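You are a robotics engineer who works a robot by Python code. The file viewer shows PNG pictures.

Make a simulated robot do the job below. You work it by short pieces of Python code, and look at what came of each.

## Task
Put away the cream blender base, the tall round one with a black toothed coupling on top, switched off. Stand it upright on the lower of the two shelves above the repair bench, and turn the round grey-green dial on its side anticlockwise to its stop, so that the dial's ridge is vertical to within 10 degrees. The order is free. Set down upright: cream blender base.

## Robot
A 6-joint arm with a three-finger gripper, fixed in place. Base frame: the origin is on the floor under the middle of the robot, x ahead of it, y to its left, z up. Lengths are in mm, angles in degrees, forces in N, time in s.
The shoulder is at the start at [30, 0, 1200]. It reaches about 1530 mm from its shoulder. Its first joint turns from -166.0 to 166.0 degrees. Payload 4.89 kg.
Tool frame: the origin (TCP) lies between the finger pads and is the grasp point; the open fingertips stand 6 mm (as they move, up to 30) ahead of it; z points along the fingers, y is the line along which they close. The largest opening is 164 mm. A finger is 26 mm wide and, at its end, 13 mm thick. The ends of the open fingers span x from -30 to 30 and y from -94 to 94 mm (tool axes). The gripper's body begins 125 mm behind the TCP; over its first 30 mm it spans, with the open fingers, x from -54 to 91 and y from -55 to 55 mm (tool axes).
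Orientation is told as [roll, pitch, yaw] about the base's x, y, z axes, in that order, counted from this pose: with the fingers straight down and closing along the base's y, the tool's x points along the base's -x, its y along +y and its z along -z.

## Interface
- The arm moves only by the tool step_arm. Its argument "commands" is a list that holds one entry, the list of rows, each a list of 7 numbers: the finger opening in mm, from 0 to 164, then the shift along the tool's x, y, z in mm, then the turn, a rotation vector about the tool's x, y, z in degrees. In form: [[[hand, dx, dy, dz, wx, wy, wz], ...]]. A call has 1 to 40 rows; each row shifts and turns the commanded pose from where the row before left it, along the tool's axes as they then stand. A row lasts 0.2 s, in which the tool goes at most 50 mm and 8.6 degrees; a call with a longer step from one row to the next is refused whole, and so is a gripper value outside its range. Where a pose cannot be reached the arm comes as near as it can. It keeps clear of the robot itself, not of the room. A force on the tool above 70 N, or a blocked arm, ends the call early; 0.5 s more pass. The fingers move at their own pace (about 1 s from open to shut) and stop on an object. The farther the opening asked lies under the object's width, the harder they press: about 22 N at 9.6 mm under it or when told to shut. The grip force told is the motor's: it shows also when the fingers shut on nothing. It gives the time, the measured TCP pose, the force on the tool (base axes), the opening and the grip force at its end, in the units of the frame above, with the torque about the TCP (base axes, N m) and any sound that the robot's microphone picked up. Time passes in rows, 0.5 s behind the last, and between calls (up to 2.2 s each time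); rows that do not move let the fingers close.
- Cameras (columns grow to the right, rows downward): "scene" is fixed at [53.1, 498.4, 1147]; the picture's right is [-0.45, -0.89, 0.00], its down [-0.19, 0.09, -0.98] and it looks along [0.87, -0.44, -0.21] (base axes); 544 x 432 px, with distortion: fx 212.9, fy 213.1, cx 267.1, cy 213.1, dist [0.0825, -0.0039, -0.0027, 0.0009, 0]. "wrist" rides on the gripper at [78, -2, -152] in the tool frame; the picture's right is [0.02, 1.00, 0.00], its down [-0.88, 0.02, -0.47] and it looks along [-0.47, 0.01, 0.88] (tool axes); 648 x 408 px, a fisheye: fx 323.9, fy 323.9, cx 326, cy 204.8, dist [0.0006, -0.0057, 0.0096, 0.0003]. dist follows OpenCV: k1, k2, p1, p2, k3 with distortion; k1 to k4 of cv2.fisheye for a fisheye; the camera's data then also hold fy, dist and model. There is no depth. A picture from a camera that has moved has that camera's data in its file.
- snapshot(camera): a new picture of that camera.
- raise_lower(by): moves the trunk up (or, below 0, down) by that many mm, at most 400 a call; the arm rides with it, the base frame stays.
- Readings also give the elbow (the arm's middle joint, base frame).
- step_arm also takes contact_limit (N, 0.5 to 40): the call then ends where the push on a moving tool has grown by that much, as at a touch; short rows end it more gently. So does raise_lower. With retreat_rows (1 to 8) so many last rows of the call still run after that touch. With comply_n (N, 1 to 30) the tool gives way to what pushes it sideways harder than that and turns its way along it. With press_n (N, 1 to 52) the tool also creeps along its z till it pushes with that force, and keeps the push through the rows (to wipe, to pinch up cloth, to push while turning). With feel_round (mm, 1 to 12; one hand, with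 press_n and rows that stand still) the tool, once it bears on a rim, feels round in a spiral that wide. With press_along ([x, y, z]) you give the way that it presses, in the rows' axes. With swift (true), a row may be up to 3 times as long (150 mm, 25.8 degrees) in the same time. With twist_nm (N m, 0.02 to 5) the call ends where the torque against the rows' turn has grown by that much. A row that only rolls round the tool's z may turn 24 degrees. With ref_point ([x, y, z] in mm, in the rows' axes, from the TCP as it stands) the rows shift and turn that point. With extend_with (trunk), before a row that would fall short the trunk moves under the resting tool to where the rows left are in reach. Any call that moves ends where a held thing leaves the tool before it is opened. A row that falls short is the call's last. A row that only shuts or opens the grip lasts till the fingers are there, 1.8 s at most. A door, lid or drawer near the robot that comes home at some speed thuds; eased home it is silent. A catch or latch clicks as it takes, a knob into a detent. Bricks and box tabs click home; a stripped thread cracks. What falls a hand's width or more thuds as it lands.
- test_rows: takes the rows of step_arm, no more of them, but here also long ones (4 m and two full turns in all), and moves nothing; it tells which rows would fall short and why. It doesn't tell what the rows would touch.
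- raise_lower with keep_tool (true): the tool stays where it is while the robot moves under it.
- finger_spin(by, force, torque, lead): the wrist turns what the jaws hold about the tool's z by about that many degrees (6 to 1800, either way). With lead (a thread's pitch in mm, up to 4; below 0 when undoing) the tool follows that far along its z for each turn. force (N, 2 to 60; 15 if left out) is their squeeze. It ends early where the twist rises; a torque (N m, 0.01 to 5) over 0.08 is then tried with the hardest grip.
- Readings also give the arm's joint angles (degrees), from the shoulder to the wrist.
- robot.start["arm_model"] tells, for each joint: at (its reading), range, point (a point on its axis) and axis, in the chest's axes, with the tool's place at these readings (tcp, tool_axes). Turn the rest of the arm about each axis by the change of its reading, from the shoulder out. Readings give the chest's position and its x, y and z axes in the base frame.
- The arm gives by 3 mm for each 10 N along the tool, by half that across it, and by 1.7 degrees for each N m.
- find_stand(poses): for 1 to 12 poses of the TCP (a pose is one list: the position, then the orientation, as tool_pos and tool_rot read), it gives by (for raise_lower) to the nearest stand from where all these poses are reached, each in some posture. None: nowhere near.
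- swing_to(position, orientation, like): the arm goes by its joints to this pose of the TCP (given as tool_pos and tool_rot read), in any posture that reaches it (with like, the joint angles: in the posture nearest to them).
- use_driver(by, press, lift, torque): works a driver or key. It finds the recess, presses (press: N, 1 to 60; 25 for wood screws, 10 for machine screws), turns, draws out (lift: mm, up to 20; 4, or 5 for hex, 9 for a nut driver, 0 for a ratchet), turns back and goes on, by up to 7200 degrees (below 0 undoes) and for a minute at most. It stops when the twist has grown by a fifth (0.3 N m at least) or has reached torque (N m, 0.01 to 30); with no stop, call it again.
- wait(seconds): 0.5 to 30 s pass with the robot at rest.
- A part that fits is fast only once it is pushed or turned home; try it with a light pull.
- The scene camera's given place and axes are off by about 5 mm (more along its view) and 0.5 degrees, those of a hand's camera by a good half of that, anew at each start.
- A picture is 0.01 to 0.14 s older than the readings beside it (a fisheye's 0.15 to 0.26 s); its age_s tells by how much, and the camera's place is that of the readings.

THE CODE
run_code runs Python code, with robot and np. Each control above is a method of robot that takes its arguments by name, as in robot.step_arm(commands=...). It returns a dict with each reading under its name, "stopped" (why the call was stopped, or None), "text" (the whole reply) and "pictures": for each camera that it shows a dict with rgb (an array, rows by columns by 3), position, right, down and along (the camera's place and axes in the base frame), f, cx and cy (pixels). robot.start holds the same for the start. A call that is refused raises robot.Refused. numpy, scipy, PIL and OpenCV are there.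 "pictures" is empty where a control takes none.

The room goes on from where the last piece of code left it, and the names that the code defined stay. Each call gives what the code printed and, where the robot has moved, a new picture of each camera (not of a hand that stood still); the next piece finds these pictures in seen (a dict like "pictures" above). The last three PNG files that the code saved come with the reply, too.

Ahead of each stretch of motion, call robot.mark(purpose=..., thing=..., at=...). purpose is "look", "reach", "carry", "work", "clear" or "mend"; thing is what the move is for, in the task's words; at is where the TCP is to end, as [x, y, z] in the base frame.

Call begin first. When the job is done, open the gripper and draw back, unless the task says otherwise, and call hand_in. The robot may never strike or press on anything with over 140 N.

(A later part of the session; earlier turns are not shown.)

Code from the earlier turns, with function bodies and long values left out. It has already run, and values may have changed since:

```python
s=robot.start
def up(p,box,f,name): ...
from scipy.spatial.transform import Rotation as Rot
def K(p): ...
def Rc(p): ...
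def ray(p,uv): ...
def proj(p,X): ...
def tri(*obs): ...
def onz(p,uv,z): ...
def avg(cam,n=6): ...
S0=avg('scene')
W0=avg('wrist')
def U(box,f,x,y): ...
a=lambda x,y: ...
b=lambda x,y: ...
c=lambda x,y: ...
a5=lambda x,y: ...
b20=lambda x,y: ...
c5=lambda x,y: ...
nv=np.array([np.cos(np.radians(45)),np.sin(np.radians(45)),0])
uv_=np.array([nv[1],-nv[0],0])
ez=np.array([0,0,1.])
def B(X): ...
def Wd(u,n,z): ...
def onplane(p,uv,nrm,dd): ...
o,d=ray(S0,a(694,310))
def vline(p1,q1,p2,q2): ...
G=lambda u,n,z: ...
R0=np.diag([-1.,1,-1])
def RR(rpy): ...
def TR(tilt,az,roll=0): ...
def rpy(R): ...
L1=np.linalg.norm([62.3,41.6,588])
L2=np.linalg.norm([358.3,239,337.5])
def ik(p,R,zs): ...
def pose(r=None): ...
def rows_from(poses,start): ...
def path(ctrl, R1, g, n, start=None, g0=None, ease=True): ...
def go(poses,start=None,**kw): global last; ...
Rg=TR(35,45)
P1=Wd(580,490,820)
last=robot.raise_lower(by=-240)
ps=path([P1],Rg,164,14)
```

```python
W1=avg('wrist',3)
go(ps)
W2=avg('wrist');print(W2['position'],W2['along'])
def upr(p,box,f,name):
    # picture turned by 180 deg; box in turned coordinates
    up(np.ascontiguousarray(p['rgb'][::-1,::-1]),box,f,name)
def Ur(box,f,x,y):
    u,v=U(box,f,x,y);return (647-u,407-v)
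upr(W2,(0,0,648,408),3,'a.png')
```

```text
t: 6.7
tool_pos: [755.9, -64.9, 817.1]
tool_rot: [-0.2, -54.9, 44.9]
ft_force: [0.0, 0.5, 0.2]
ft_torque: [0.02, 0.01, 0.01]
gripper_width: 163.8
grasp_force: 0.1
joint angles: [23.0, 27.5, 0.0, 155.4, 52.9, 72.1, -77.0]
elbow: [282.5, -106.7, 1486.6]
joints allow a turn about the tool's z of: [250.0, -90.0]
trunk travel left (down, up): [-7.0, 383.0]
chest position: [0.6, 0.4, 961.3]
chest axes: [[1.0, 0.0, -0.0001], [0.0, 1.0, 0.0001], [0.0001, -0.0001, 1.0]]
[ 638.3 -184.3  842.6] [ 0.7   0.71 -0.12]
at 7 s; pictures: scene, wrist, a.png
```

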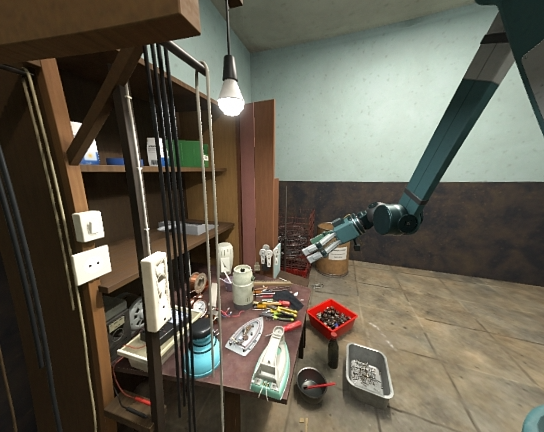

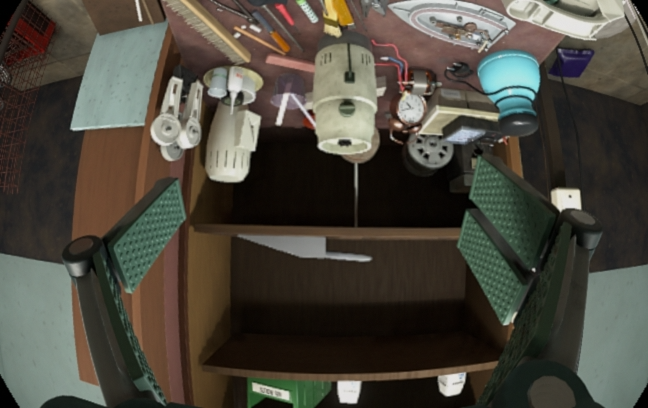

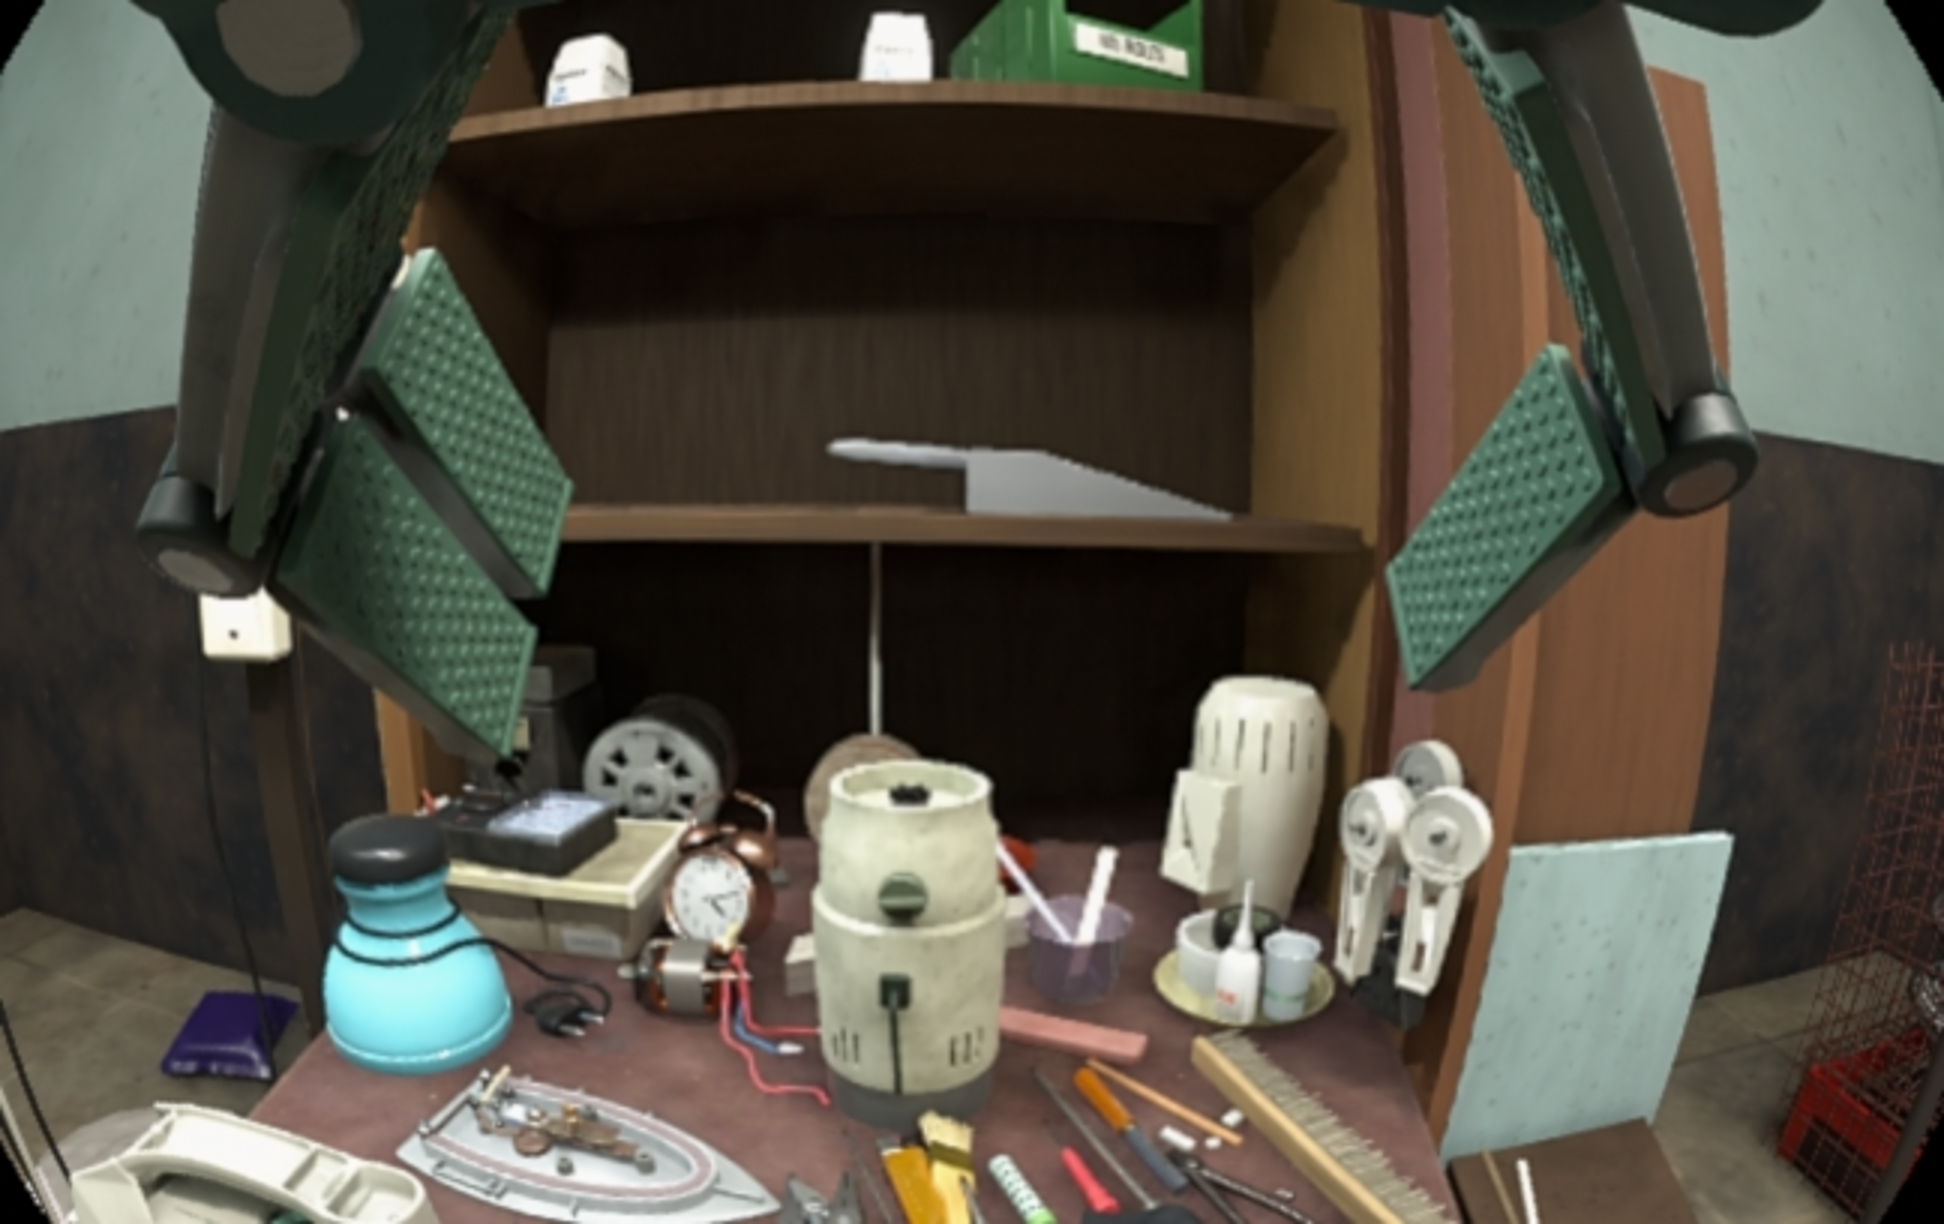

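```python
S2=avg('scene')
w2=lambda x,y:Ur((0,0),3,x,y)
def tb(*o):
    X,e=tri(*o);return X,B(X),e
print('coupling',tb((S0,b20(413,298)),(W2,w2(909,793))))
print('dial',tb((S0,b20(645,462)),(W2,w2(902,897))))
print('grommet',tb((S0,b20(622,680)),(W2,w2(894,990))))
print('handle tip',tb((S0,a5(786,645)),(W2,w2(827,447)),(W0,c5(966,957))))
print('pan corner',tb((S0,a5(993,677)),(W2,w2(968,514))))
print('pan tip',tb((S0,a5(1085,630)),(W2,w2(1232,519))))
print('shelf corner',tb((S0,a5(1170,620)),(W2,w2(1366,530)),(W0,c5(305,1140))))
print('upper corner',tb((S0,a5(1132,356)),(W2,w2(1335,130))))
print('blue knob',tb((S0,b(255,925)),(W2,w2(388,840)),(W0,c(1005,530))))
print('sole tip',tb((S0,b(738,857)),(W2,w2(778,1207))))
print('sole corner',tb((S0,b(597,1168)),(W2,w2(398,1153)),(W0,c(803,393))))
for x,y in ((580,514),(800,517),(1000,521),(1200,526)): print(B(onplane(W2,w2(x,y),nv,1012)))
upr(W2,(255,240,355,390),9,'a.png')
upr(W2,(170,120,480,200),6,'b.png')
up(S2,(290,185,440,280),9,'c.png')
```

```text
coupling (array([955.3, 181.7, 677.1]), array([547. , 804. , 677.1]), [9.6, 9.6])
dial (array([914.6, 140. , 643.6]), array([547.7, 745.7, 643.6]), [9.2, 9.2])
grommet (array([915.3, 147.1, 588.7]), array([543.2, 751.2, 588.7]), [9.1, 9.1])
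handle tip (array([1154.9,  520.4,  873.2]), array([ 448.7, 1184.6,  873.2]), [9.8, 7.0, 3.5])
pan corner (array([1152.1,  341. ,  815.8]), array([ 573.5, 1055.8,  815.8]), [9.7, 9.7])
pan tip (array([1311.8,  207.4,  813.4]), array([ 780.9, 1074.2,  813.4]), [13.8, 13.8])
shelf corner (array([1321.8,   96.9,  810.6]), array([ 866.1, 1003.2,  810.6]), [14.2, 14.4, 0.6])
upper corner (array([1338.7,  124.7, 1133.4]), array([ 858.4, 1034.8, 1133.4]), [10.6, 10.6])
blue knob (array([729.6, 409.2, 626.5]), array([226.6, 805.3, 626.5]), [6.0, 7.5, 3.3])
sole tip (array([832.1, 139.7, 492.5]), array([489.6, 687.2, 492.5]), [7.9, 7.9])
sole corner (array([679.5, 279.8, 494.8]), array([282.6, 678.3, 494.8]), [7.2, 5.6, 4.6])
[ 285.2 1012.   824.3]
[ 456.5 1012.   822.3]
[ 600.  1012.   821.5]
[ 745.  1012.   821.8]
at 7 s; pictures: a.png, b.png, c.png
```

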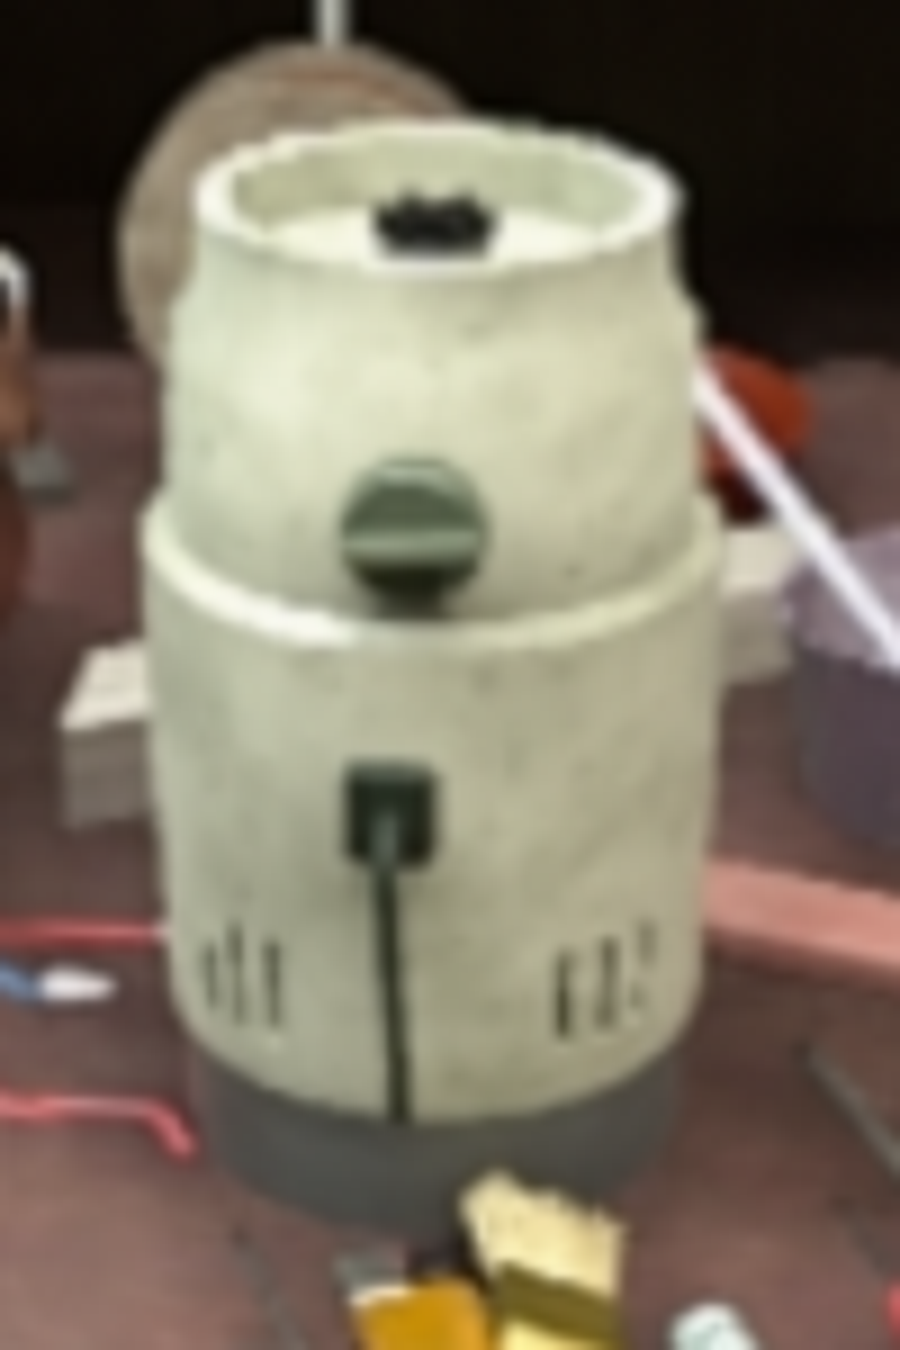

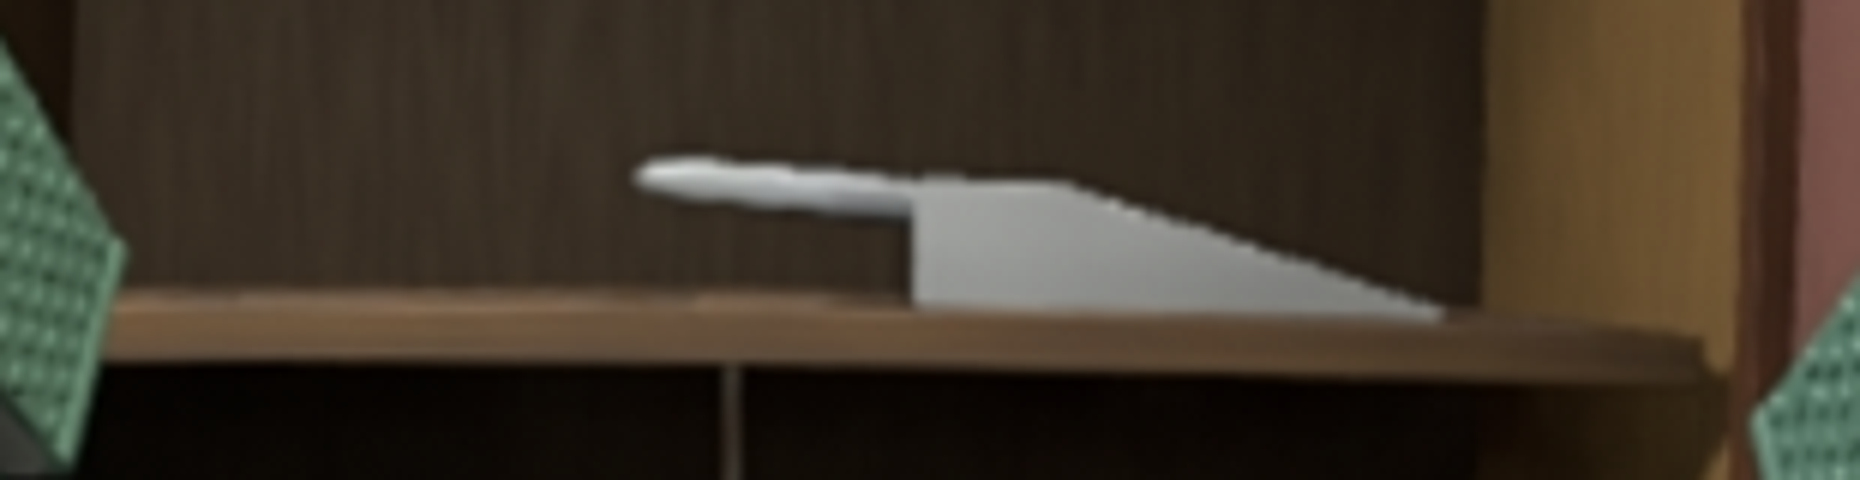

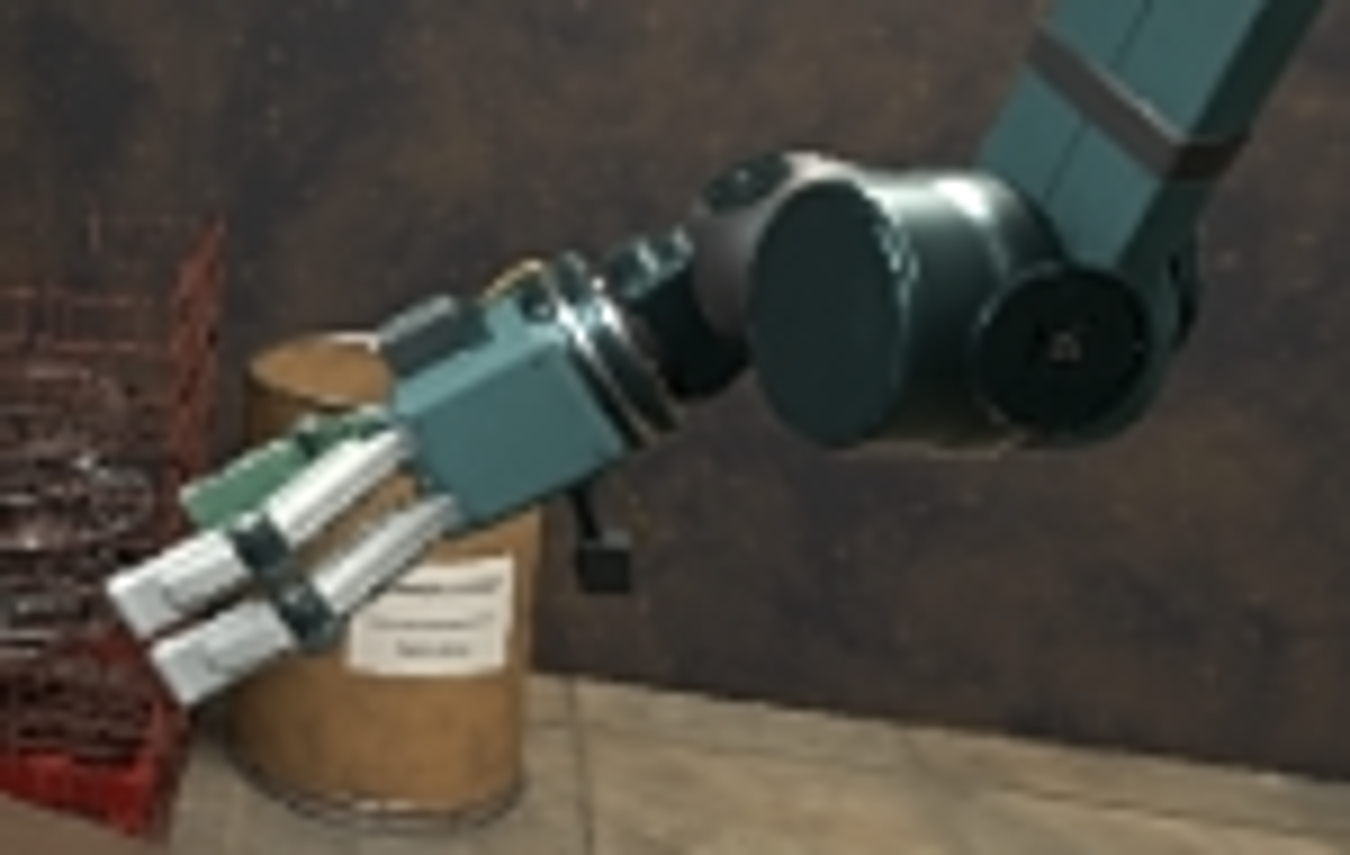

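```python
G0=Wd(547,804,573)
robot.mark(purpose='reach',thing='cream blender base',at=list(map(float,G0)))
P2=G0-Rg[:,2]*140
go(path([P2],Rg,164,10))
W3=avg('wrist');S3=avg('scene');print(W3['position'],W3['along'])
upr(W3,(0,0,648,408),3,'a.png')
upr(W3,(240,120,410,408),5,'b.png')
```

```text
t: 9.1
tool_pos: [874.0, 102.7, 655.3]
tool_rot: [0.1, -55.0, 45.0]
ft_force: [-0.6, 0.2, 0.5]
ft_torque: [0.02, 0.01, 0.01]
gripper_width: 163.8
grasp_force: 0.1
joint angles: [5.8, 48.1, 0.0, 165.8, 47.8, 58.8, -64.9]
elbow: [469.2, -46.2, 1357.6]
joints allow a turn about the tool's z of: [230.0, -100.0]
trunk travel left (down, up): [-7.0, 383.0]
chest position: [0.5, 0.5, 961.3]
chest axes: [[1.0, 0.0001, 0.0], [-0.0001, 1.0, 0.0001], [0.0, -0.0001, 1.0]]
[756.  -17.4 677.9] [ 0.69  0.71 -0.12]
at 9 s; pictures: scene, wrist, a.png, b.png
```

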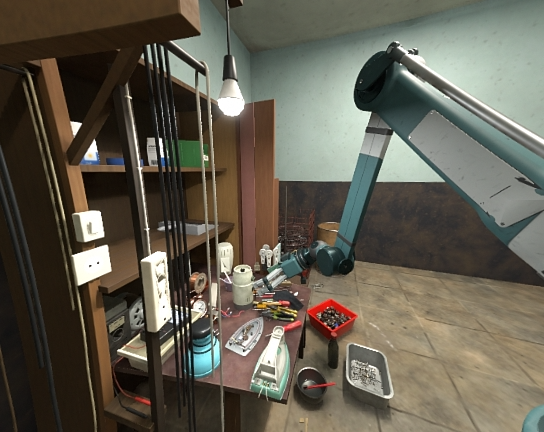

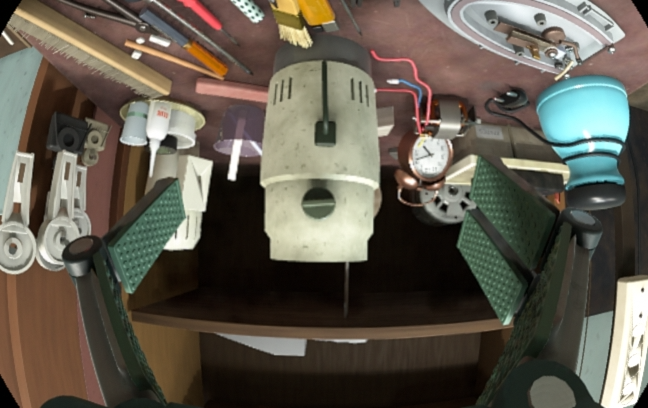

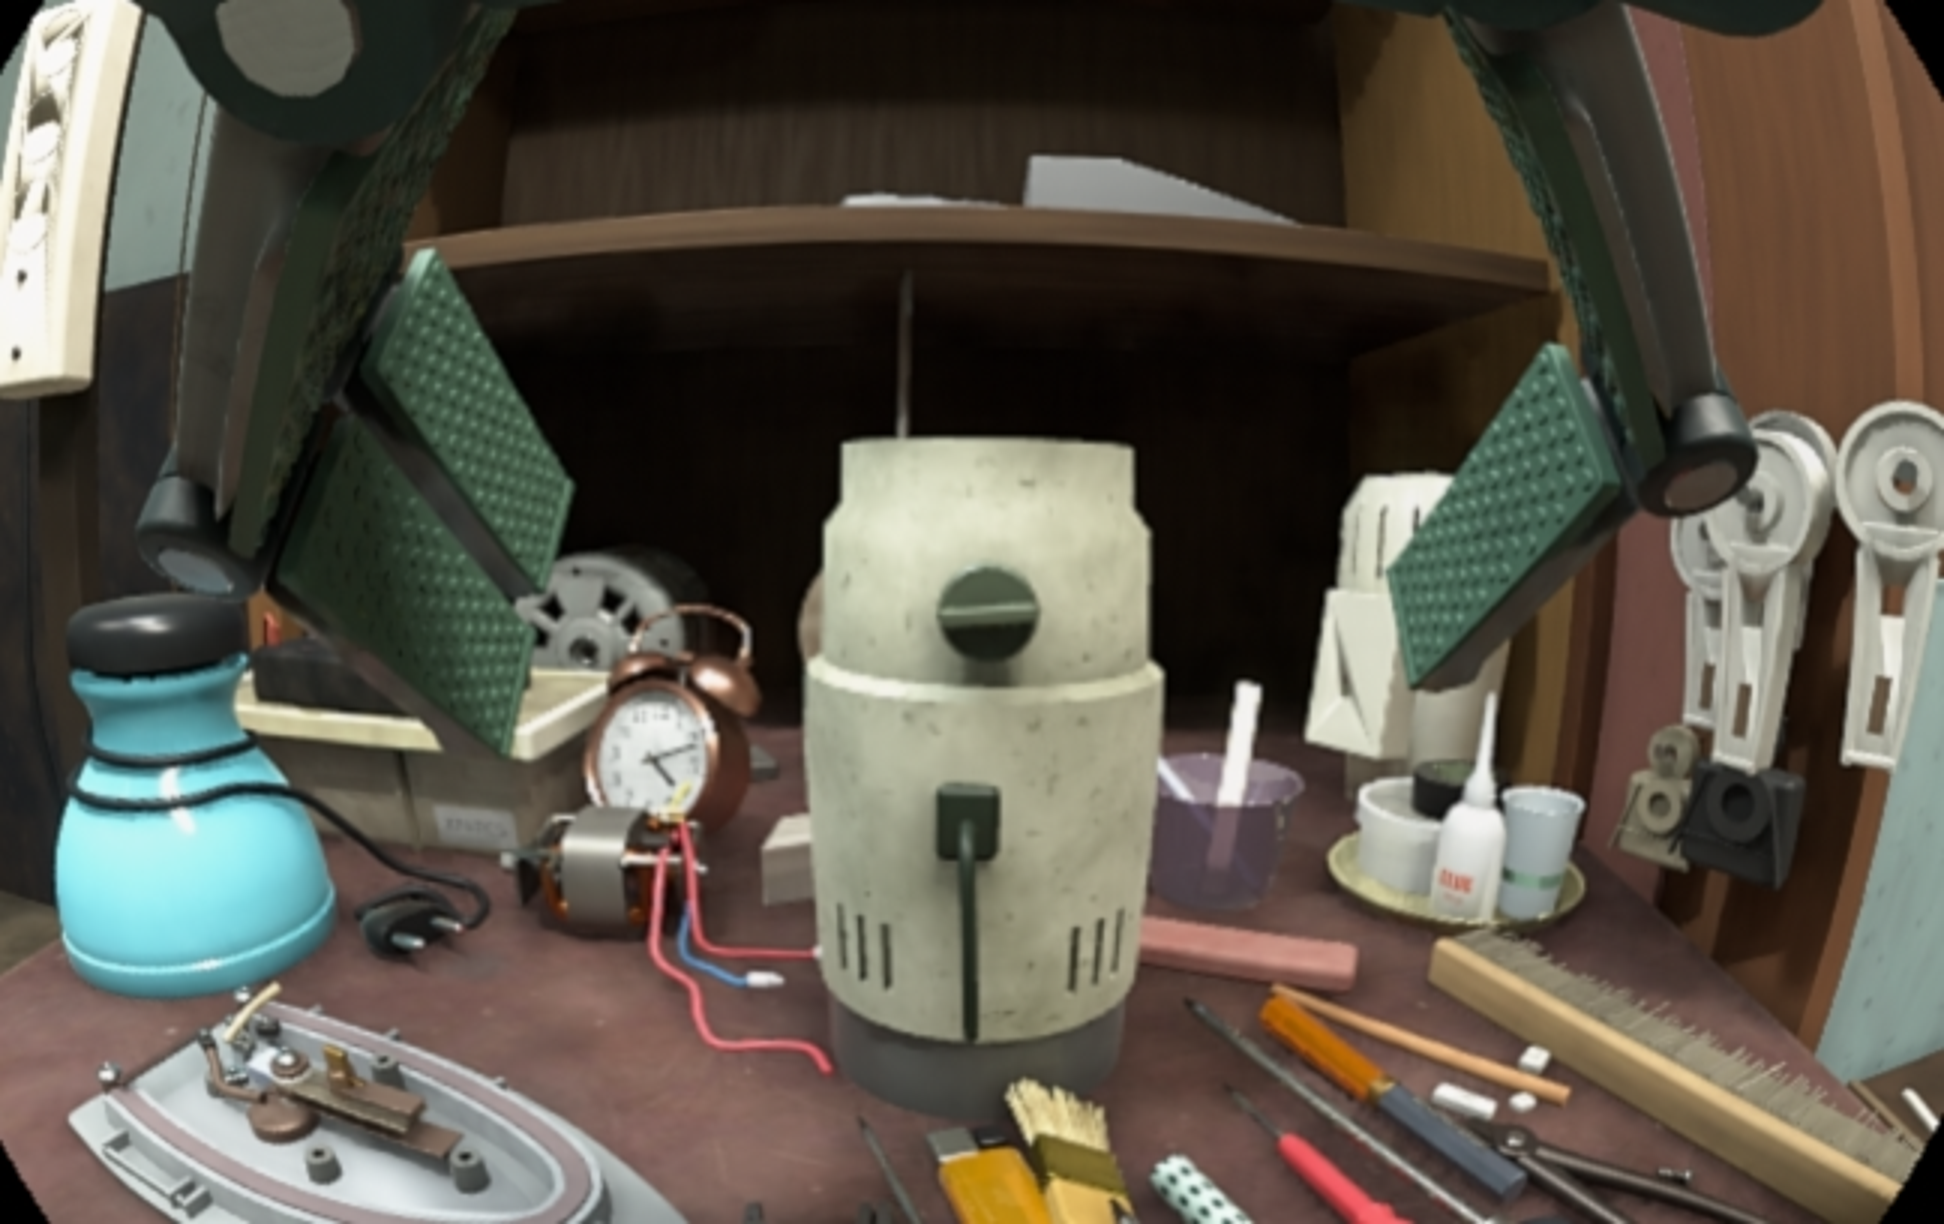

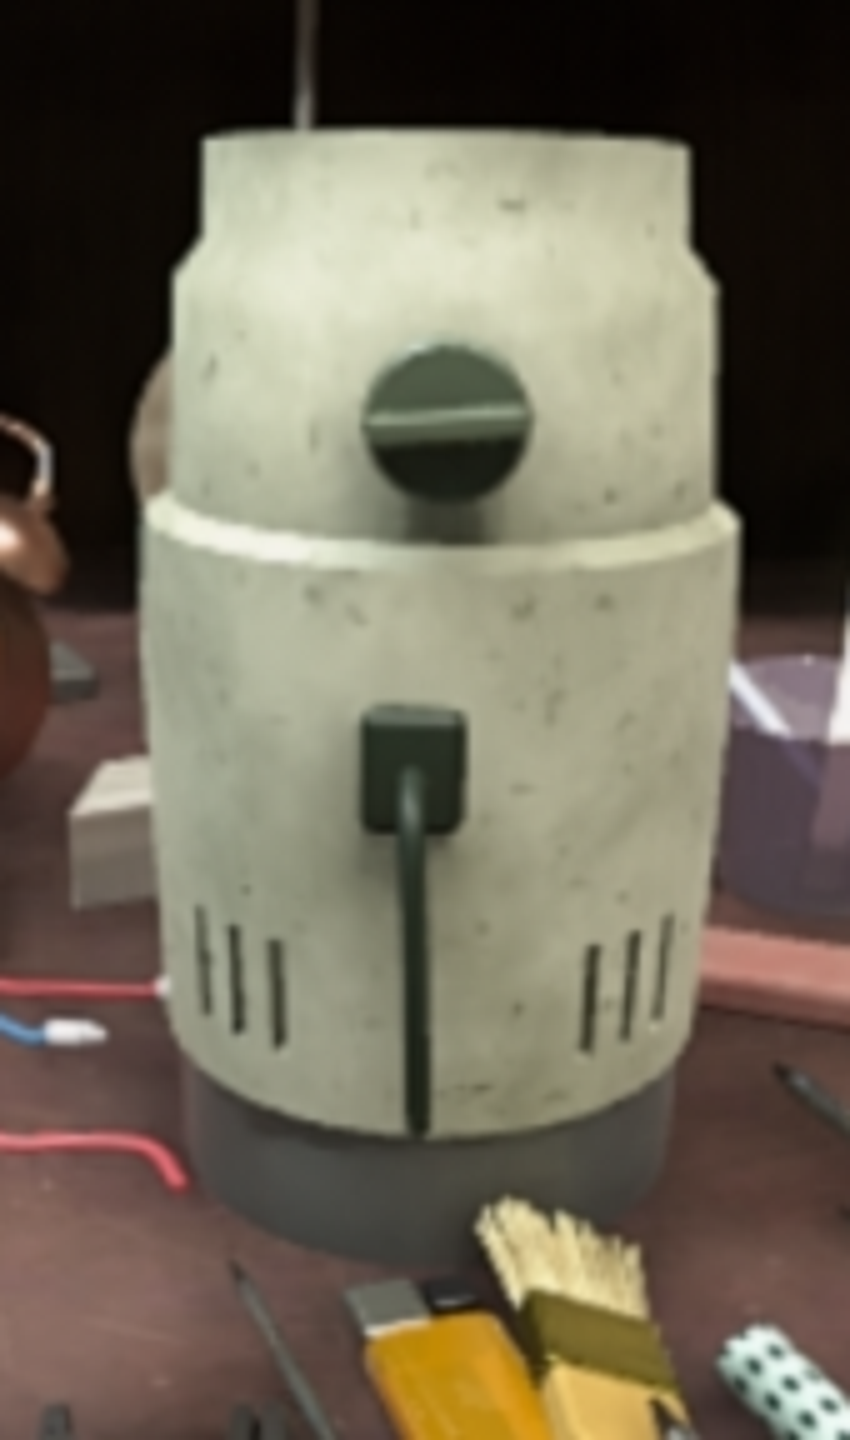

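```python
from scipy.optimize import least_squares
w2a=lambda x,y:Ur((255,240),9,x,y); w3=w2; w3b=lambda x,y:Ur((240,120),5,x,y); w2b=lambda x,y:Ur((170,120),6,x,y)
obs={
'coupling':[(S0,b20(413,298)),(W2,w2a(435,222))],
'dial':[(S0,b20(645,462)),(W2,w2a(412,545)),(W3,w3b(447,427))],
'grommet':[(W2,w2a(390,820)),(W3,w3b(413,772))],
'handle':[(S0,a5(786,645)),(W2,w2b(636,177)),(W0,c5(966,957))],
'pan':[(S0,a5(993,677)),(W2,w2b(915,303))],
'pantop':[(S0,a5(990,628)),(W2,w2b(915,183)),(W3,w3(1031,156))],
'shelfR':[(S0,a5(1170,620)),(W2,w2b(1703,343)),(W0,c5(305,1140)),(W3,w3(1547,261))],
'upperR':[(S0,a5(1132,356)),(W2,w2(1335,130))],
'blue':[(S0,b(255,935)),(W2,w2(388,846)),(W0,c(1000,530)),(W3,w3(158,632))],
'soletip':[(S0,b(738,857)),(W2,w2(778,1207))],
'solec':[(S0,b(597,1168)),(W2,w2(398,1153)),(W0,c(803,393)),(W3,w3(68,1115))],
'wire':[(S0,b20(440,1118)),(W2,w2a(188,1147)),(W3,w3b(180,1187))],
'conn':[(S0,b20(180,1150)),(W2,w2a(75,987)),(W3,w3b(75,1032))],
'slot1':[(W2,w2a(277,1025)),(W3,w3b(280,1048))],
'slot2':[(W2,w2a(565,1035)),(W3,w3b(588,1052))],
'clock':[(S0,b(235,775)),(W2,w2(711,897)),(W3,w3(651,759))],
'gluetip':[(W2,w2(1249,880)),(W3,w3(1492,692))],
'stick':[(W2,w2(1109,848)),(W3,w3(1249,683))],
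'chalk':[(W2,w2(1177,1137)),(W3,w3(1464,1101)),(W0,c5(198,477))],
'chalk2':[(W2,w2(1232,1118)),(W3,w3(1534,1057)),(W0,c5(168,520))],
'hole':[(S0,a5(822,1097)),(W0,c5(1192,142)),(W2,w2(234,634)),(W3,w3(16,354))],
'cornerF':[(S0,b(1120,635)),(W0,c(148,667))],
'scrap':[(S0,b(1008,672)),(W0,c(293,658))],
}
def corr(p,x):
    q=dict(p);d=x[:6] if p['model']=='fisheye' else x[6:12]
    R=Rc(p);R2=R@Rot.from_rotvec(np.radians(d[3:])).as_matrix()
    q['position']=p['position']+R@d[:3];q['right'],q['down'],q['along']=R2.T;return q
p3,R3=pose()
fing=[([-13,-82,6],w3(1388,571)),([13,-82,6],w3(1413,688)),([-30,82,6],w3(572,485)),([-4,82,6],w3(546,596)),([4,82,6],w3(535,630)),([30,82,6],w3(508,755))]
for X,q in fing: print(proj(W3,p3+R3@X),q)
def BA(obs,wf=0.3):
    names=list(obs);X0=np.concatenate([tri(*obs[n])[0] for n in names])
    def res(x):
        r=list(x[:12]/np.array([3,3,3,.3,.3,.3,5,5,8,.5,.5,.5]))
        for i,n in enumerate(names):
            for p,q in obs[n]: r+=list((proj(corr(p,x),x[12+3*i:15+3*i])[0]-q)/0.6)
        for X,q in fing: r+=list((proj(corr(W3,x),p3+R3@X)[0]-q)*wf)
        return np.array(r)
    o=least_squares(res,np.r_[np.zeros(12),X0],loss='soft_l1')
    print('cal',o.x[:12],'rms',np.sqrt(np.mean(o.fun**2)),o.fun[-12:]/max(wf,1e-9))
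    return o.x[:12],{n:o.x[12+3*i:15+3*i] for i,n in enumerate(names)}
for wf in (1e-6,0.4):
    cal,pts=BA(obs,wf)
    print({n:list(map(float,B(v))) for n,v in pts.items()})
```

```text
[[187.08 212.38]] (184.66666666666669, 217.0)
[[179.62 171.94]] (176.33333333333331, 178.0)
[[455.96 241.43]] (456.66666666666663, 245.66666666666666)
[[465.35 204.67]] (465.33333333333337, 208.66666666666666)
[[468.21 192.4 ]] (469.0, 197.33333333333334)
[[477.12 149.67]] (478.0, 155.66666666666666)
cal [ 0.75 -1.4  -1.77  0.46  0.11  0.25 -1.56 -8.37 -2.54  0.24  0.24 -0.2 ] rms 0.5717995550335021 [ 1.94  0.67  2.69 -0.24 -3.31 -0.39 -2.91  0.22 -3.82 -0.59 -4.21 -1.26]
{'coupling': [548.9, 799.5, 681.5], 'dial': [549.0, 740.7, 646.7], 'grommet': [545.0, 739.2, 597.1], 'handle': [448.6, 1182.6, 872.9], 'pan': [574.5, 1053.6, 819.7], 'pantop': [573.8, 1055.1, 865.5], 'shelfR': [860.0, 991.9, 814.3], 'upperR': [865.0, 1041.1, 1138.2], 'blue': [227.1, 801.1, 626.4], 'soletip': [491.1, 680.2, 500.9], 'solec': [282.7, 669.6, 502.9], 'wire': [502.9, 773.9, 499.5], 'conn': [472.7, 825.9, 502.2], 'slot1': [522.3, 769.5, 533.7], 'slot2': [574.4, 757.6, 540.7], 'clock': [397.1, 937.7, 551.0], 'gluetip': [756.0, 869.1, 601.1], 'stick': [680.9, 975.7, 583.3], 'chalk': [694.4, 739.2, 503.0], 'chalk2': [727.6, 753.2, 504.6], 'hole': [95.6, 819.9, 751.7], 'cornerF': [797.1, 502.2, 491.9], 'scrap': [712.7, 566.2, 501.2]}
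cal [-0.18 -1.71 -0.15  0.41  0.2   0.22 -1.94 -8.16 -2.36  0.25  0.2  -0.16] rms 0.6051446364363106 [ 1.69  0.96  2.37 -0.31 -1.57  0.14 -0.94  0.57 -1.78 -0.31 -1.94 -1.24]
{'coupling': [549.1, 801.0, 681.4], 'dial': [549.4, 742.4, 646.4], 'grommet': [545.5, 741.2, 596.7], 'handle': [448.1, 1183.5, 873.0], 'pan': [574.1, 1054.9, 819.8], 'pantop': [573.7, 1056.5, 865.5], 'shelfR': [860.1, 993.7, 814.3], 'upperR': [864.4, 1042.2, 1138.1], 'blue': [227.2, 802.5, 626.0], 'soletip': [491.4, 681.9, 500.5], 'solec': [282.9, 671.2, 502.2], 'wire': [503.4, 775.8, 499.1], 'conn': [473.0, 827.8, 501.8], 'slot1': [522.7, 772.7, 532.5], 'slot2': [574.7, 757.8, 541.4], 'clock': [397.1, 939.3, 550.8], 'gluetip': [756.0, 870.8, 601.1], 'stick': [680.9, 977.4, 583.3], 'chalk': [694.2, 740.1, 503.6], 'chalk2': [727.6, 754.4, 504.9], 'hole': [95.5, 820.9, 751.4], 'cornerF': [797.3, 503.3, 491.1], 'scrap': [712.9, 567.4, 500.5]}
at 9 s; pictures: none, as the robot has not moved
```

```python
C=lambda p:corr(p,cal)
sil=[(W3,w3b(143,560)),(W3,w3b(740,560)),(W3,w3b(160,900)),(W3,w3b(712,880)),(W2,w2a(144,560)),(W2,w2a(720,640)),(W2,w2a(162,880)),(S0,b20(212,760)),(S0,b20(632,600))]
def r_(x):
    out=[]
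    for p,q in sil:
        o,d=ray(C(p),q);d2=d[:2]/np.linalg.norm(d[:2]);v=x[:2]-o[:2];out.append(abs(v[0]*d2[1]-v[1]*d2[0])-x[2])
    return out
o_=least_squares(r_,[955,180,51]);print(o_.x,o_.fun,B([*o_.x[:2],0]))
ax=o_.x[:2];rad=o_.x[2];nc=B([*ax,0])[1]
for nm,q,r in (('foot',(420,1262),rad-1),('skirt',(420,1138),rad),('step',(440,568),rad),('top',(445,128),rad-9)):
    print(nm,B(onplane(C(W3),w3b(*q),nv,nc-r)))
print('foot W2',B(onplane(C(W2),w2a(420,1228),nv,nc-rad+1)))
for q in ((362,425),(534,422),(447,343),(447,504)): print('dial',B(onplane(C(W3),w3b(*q),nv,750)))
for q in ((365,420),(365,446),(528,410),(528,436)): print('ridge',B(onplane(C(W3),w3b(*q),nv,742)))
for q in ((173,350),(718,350),(203,180),(690,180)): print('upper',B(onplane(C(W3),w3b(*q),nv,nc-4)))
# shelf front edge
for n_ in (990,1000,1010):
    print(n_,[B(onplane(C(W3),w3(*q),nv,n_)) for q in ((500,230),(900,206),(1300,226))],[B(onplane(C(W2),w2b(*q),nv,n_)) for q in ((200,309),(800,313),(1400,328))],[B(onplane(C(S0),a5(*q),nv,n_)) for q in ((540,940),(690,860),(1000,712))])
```

```text
[953.88 177.14  51.36] [ 0.42  0.92 -0.93 -0.29  0.72 -0.21  0.16 -0.31 -0.49] [549.2 799.8   0. ]
foot [548.  749.4 503.1]
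skirt [547.6 748.4 529.8]
step [548.9 748.4 625.1]
top [548.6 757.4 688. ]
foot W2 [548.7 749.4 504. ]
dial [537.4 750.  645.4]
dial [561.9 750.  646.2]
dial [549.3 750.  657.3]
dial [549.7 750.  634.2]
ridge [538.2 742.  647.2]
ridge [538.2 742.  643.6]
ridge [560.5 742.  648.9]
ridge [560.6 742.  645.3]
upper [502.9 795.8 651.6]
upper [596.3 795.8 653.1]
upper [508.  795.8 680.7]
upper [590.7 795.8 682.1]
990 [array([290.4, 990. , 815.5]), array([506.3, 990. , 814.3]), array([707.2, 990. , 813.6])] [array([316.2, 990. , 819.1]), array([535.3, 990. , 817.9]), array([745.1, 990. , 817. ])] [array([ 82.1, 990. , 822. ]), array([173.4, 990. , 824.2]), array([493.8, 990. , 814.7])]
1000 [array([ 284.9, 1000. ,  818.5]), array([ 505.4, 1000. ,  817.3]), array([ 710.6, 1000. ,  816.5])] [array([ 312.2, 1000. ,  818.8]), array([ 534.6, 1000. ,  817.6]), array([ 747.5, 1000. ,  816.7])] [array([  88.8, 1000. ,  816.4]), array([ 181.5, 1000. ,  818.6]), array([ 507.4, 1000. ,  809. ])]
1010 [array([ 279.4, 1010. ,  821.4]), array([ 504.5, 1010. ,  820.2]), array([ 714.1, 1010. ,  819.4])] [array([ 308.3, 1010. ,  818.5]), array([ 533.9, 1010. ,  817.2]), array([ 749.9, 1010. ,  816.3])] [array([  95.4, 1010. ,  810.8]), array([ 189.7, 1010. ,  813.1]), array([ 520.9, 1010. ,  803.3])]
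at 9 s; pictures: none, as the robot has not moved
```

```python
G=np.array([*ax,578.])-nv*1.0
robot.mark(purpose='reach',thing='cream blender base',at=list(map(float,G)))
ps=path([G],Rg,150,9,g0=164)
go(ps)
W4=avg('wrist',3);S4=avg('scene',3)
upr(W4,(0,0,648,408),2,'a.png');up(S4,(205,235,335,325),9,'b.png')
print(G-pose()[0])
```

```text
t: 11.3
tool_pos: [952.0, 177.1, 578.2]
tool_rot: [0.2, -55.0, 45.2]
ft_force: [-0.2, 0.3, -0.4]
ft_torque: [0.01, 0.03, -0.03]
gripper_width: 151.2
grasp_force: 0.0
joint angles: [-0.2, 58.0, 0.0, 164.3, 45.4, 54.7, -60.2]
elbow: [531.5, 1.3, 1274.2]
joints allow a turn about the tool's z of: [230.0, -110.0]
trunk travel left (down, up): [-7.0, 383.0]
chest position: [0.5, 0.5, 961.3]
chest axes: [[1.0, 0.0001, 0.0], [-0.0001, 1.0, 0.0], [0.0, 0.0, 1.0]]
[ 1.17 -0.66 -0.2 ]
at 11 s; pictures: scene, wrist, a.png, b.png
```

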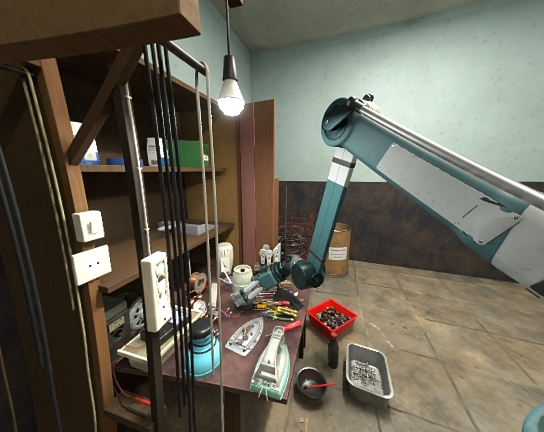

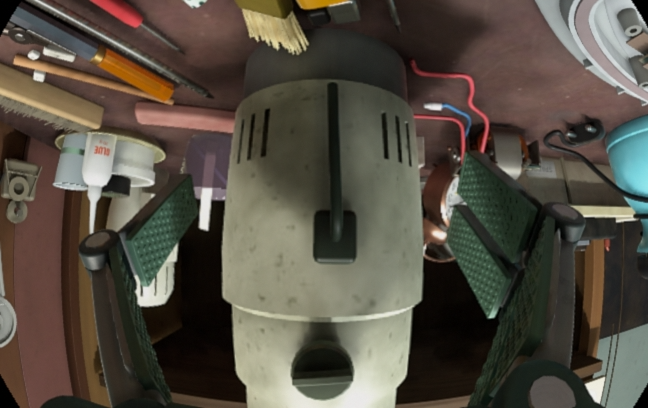

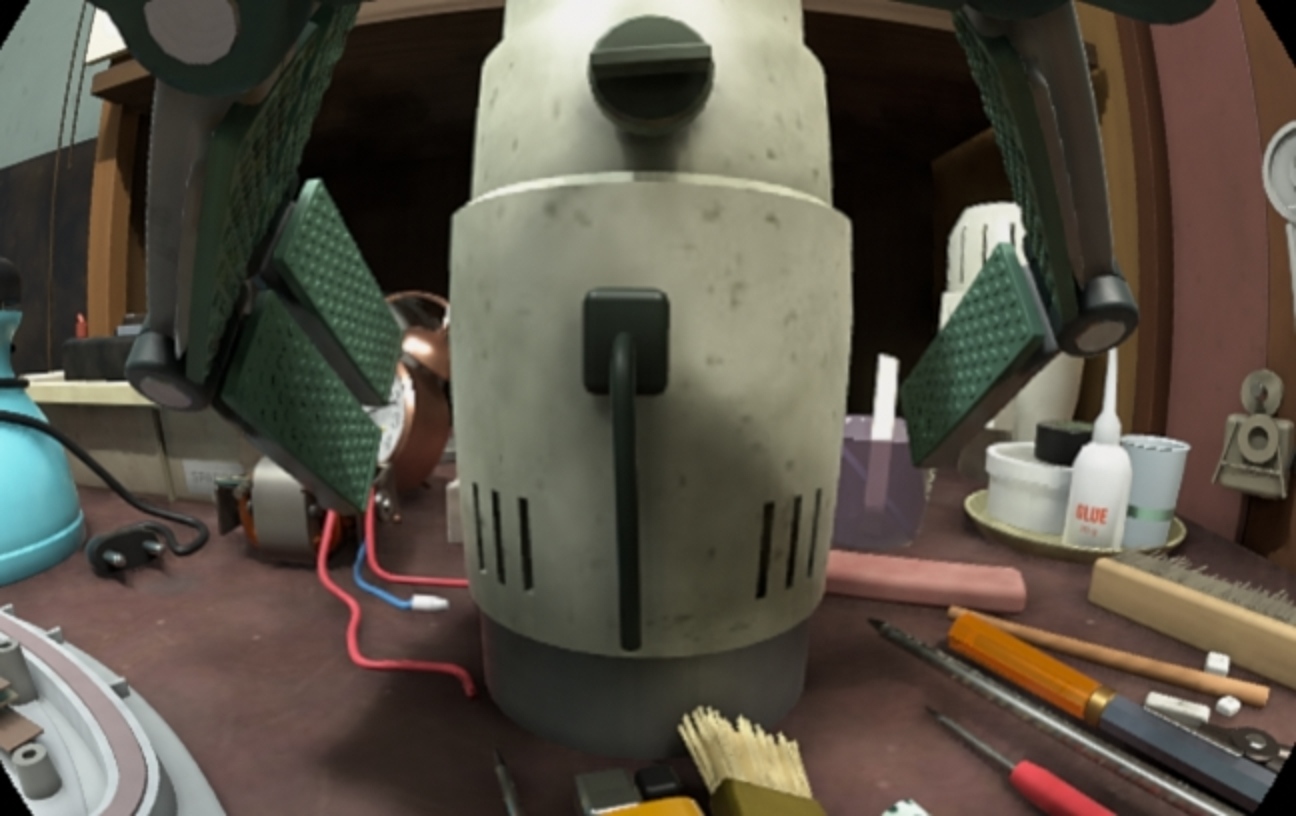

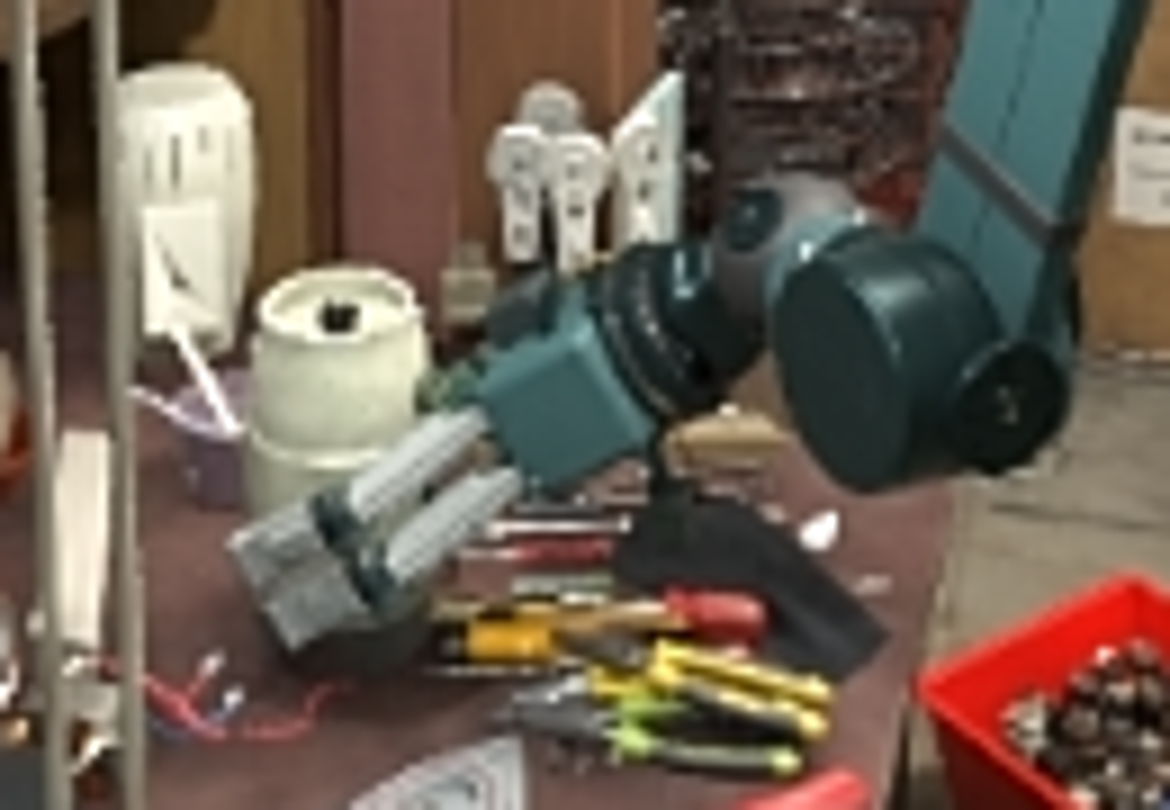

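```python
def still(gs,**kw):
    global last
    last=robot.step_arm(commands=[[[float(g),0,0,0,0,0,0] for g in gs]],**kw);print(last['text']);return last
still([112,80,80,80])
W5=avg('wrist',3);S5=avg('scene',3)
upr(W5,(0,0,648,408),2,'a.png');up(S5,(205,235,335,325),9,'b.png')
```

```text
t: 13.2
tool_pos: [952.2, 176.9, 578.2]
tool_rot: [0.2, -55.0, 45.2]
ft_force: [1.2, -2.0, 0.9]
mean force: [0.42, -0.44, 0.14]
ft_torque: [-0.06, -0.03, 0.09]
gripper_width: 98.9
grasp_force: 21.8
joint angles: [-0.2, 58.0, 0.0, 164.3, 45.3, 54.7, -60.2]
elbow: [531.5, 1.3, 1274.2]
joints allow a turn about the tool's z of: [230.0, -110.0]
trunk travel left (down, up): [-7.0, 383.0]
chest position: [0.5, 0.5, 961.3]
chest axes: [[1.0, 0.0, 0.0], [0.0, 1.0, 0.0], [0.0, 0.0, 1.0]]
at 13 s; pictures: scene, wrist, a.png, b.png
```

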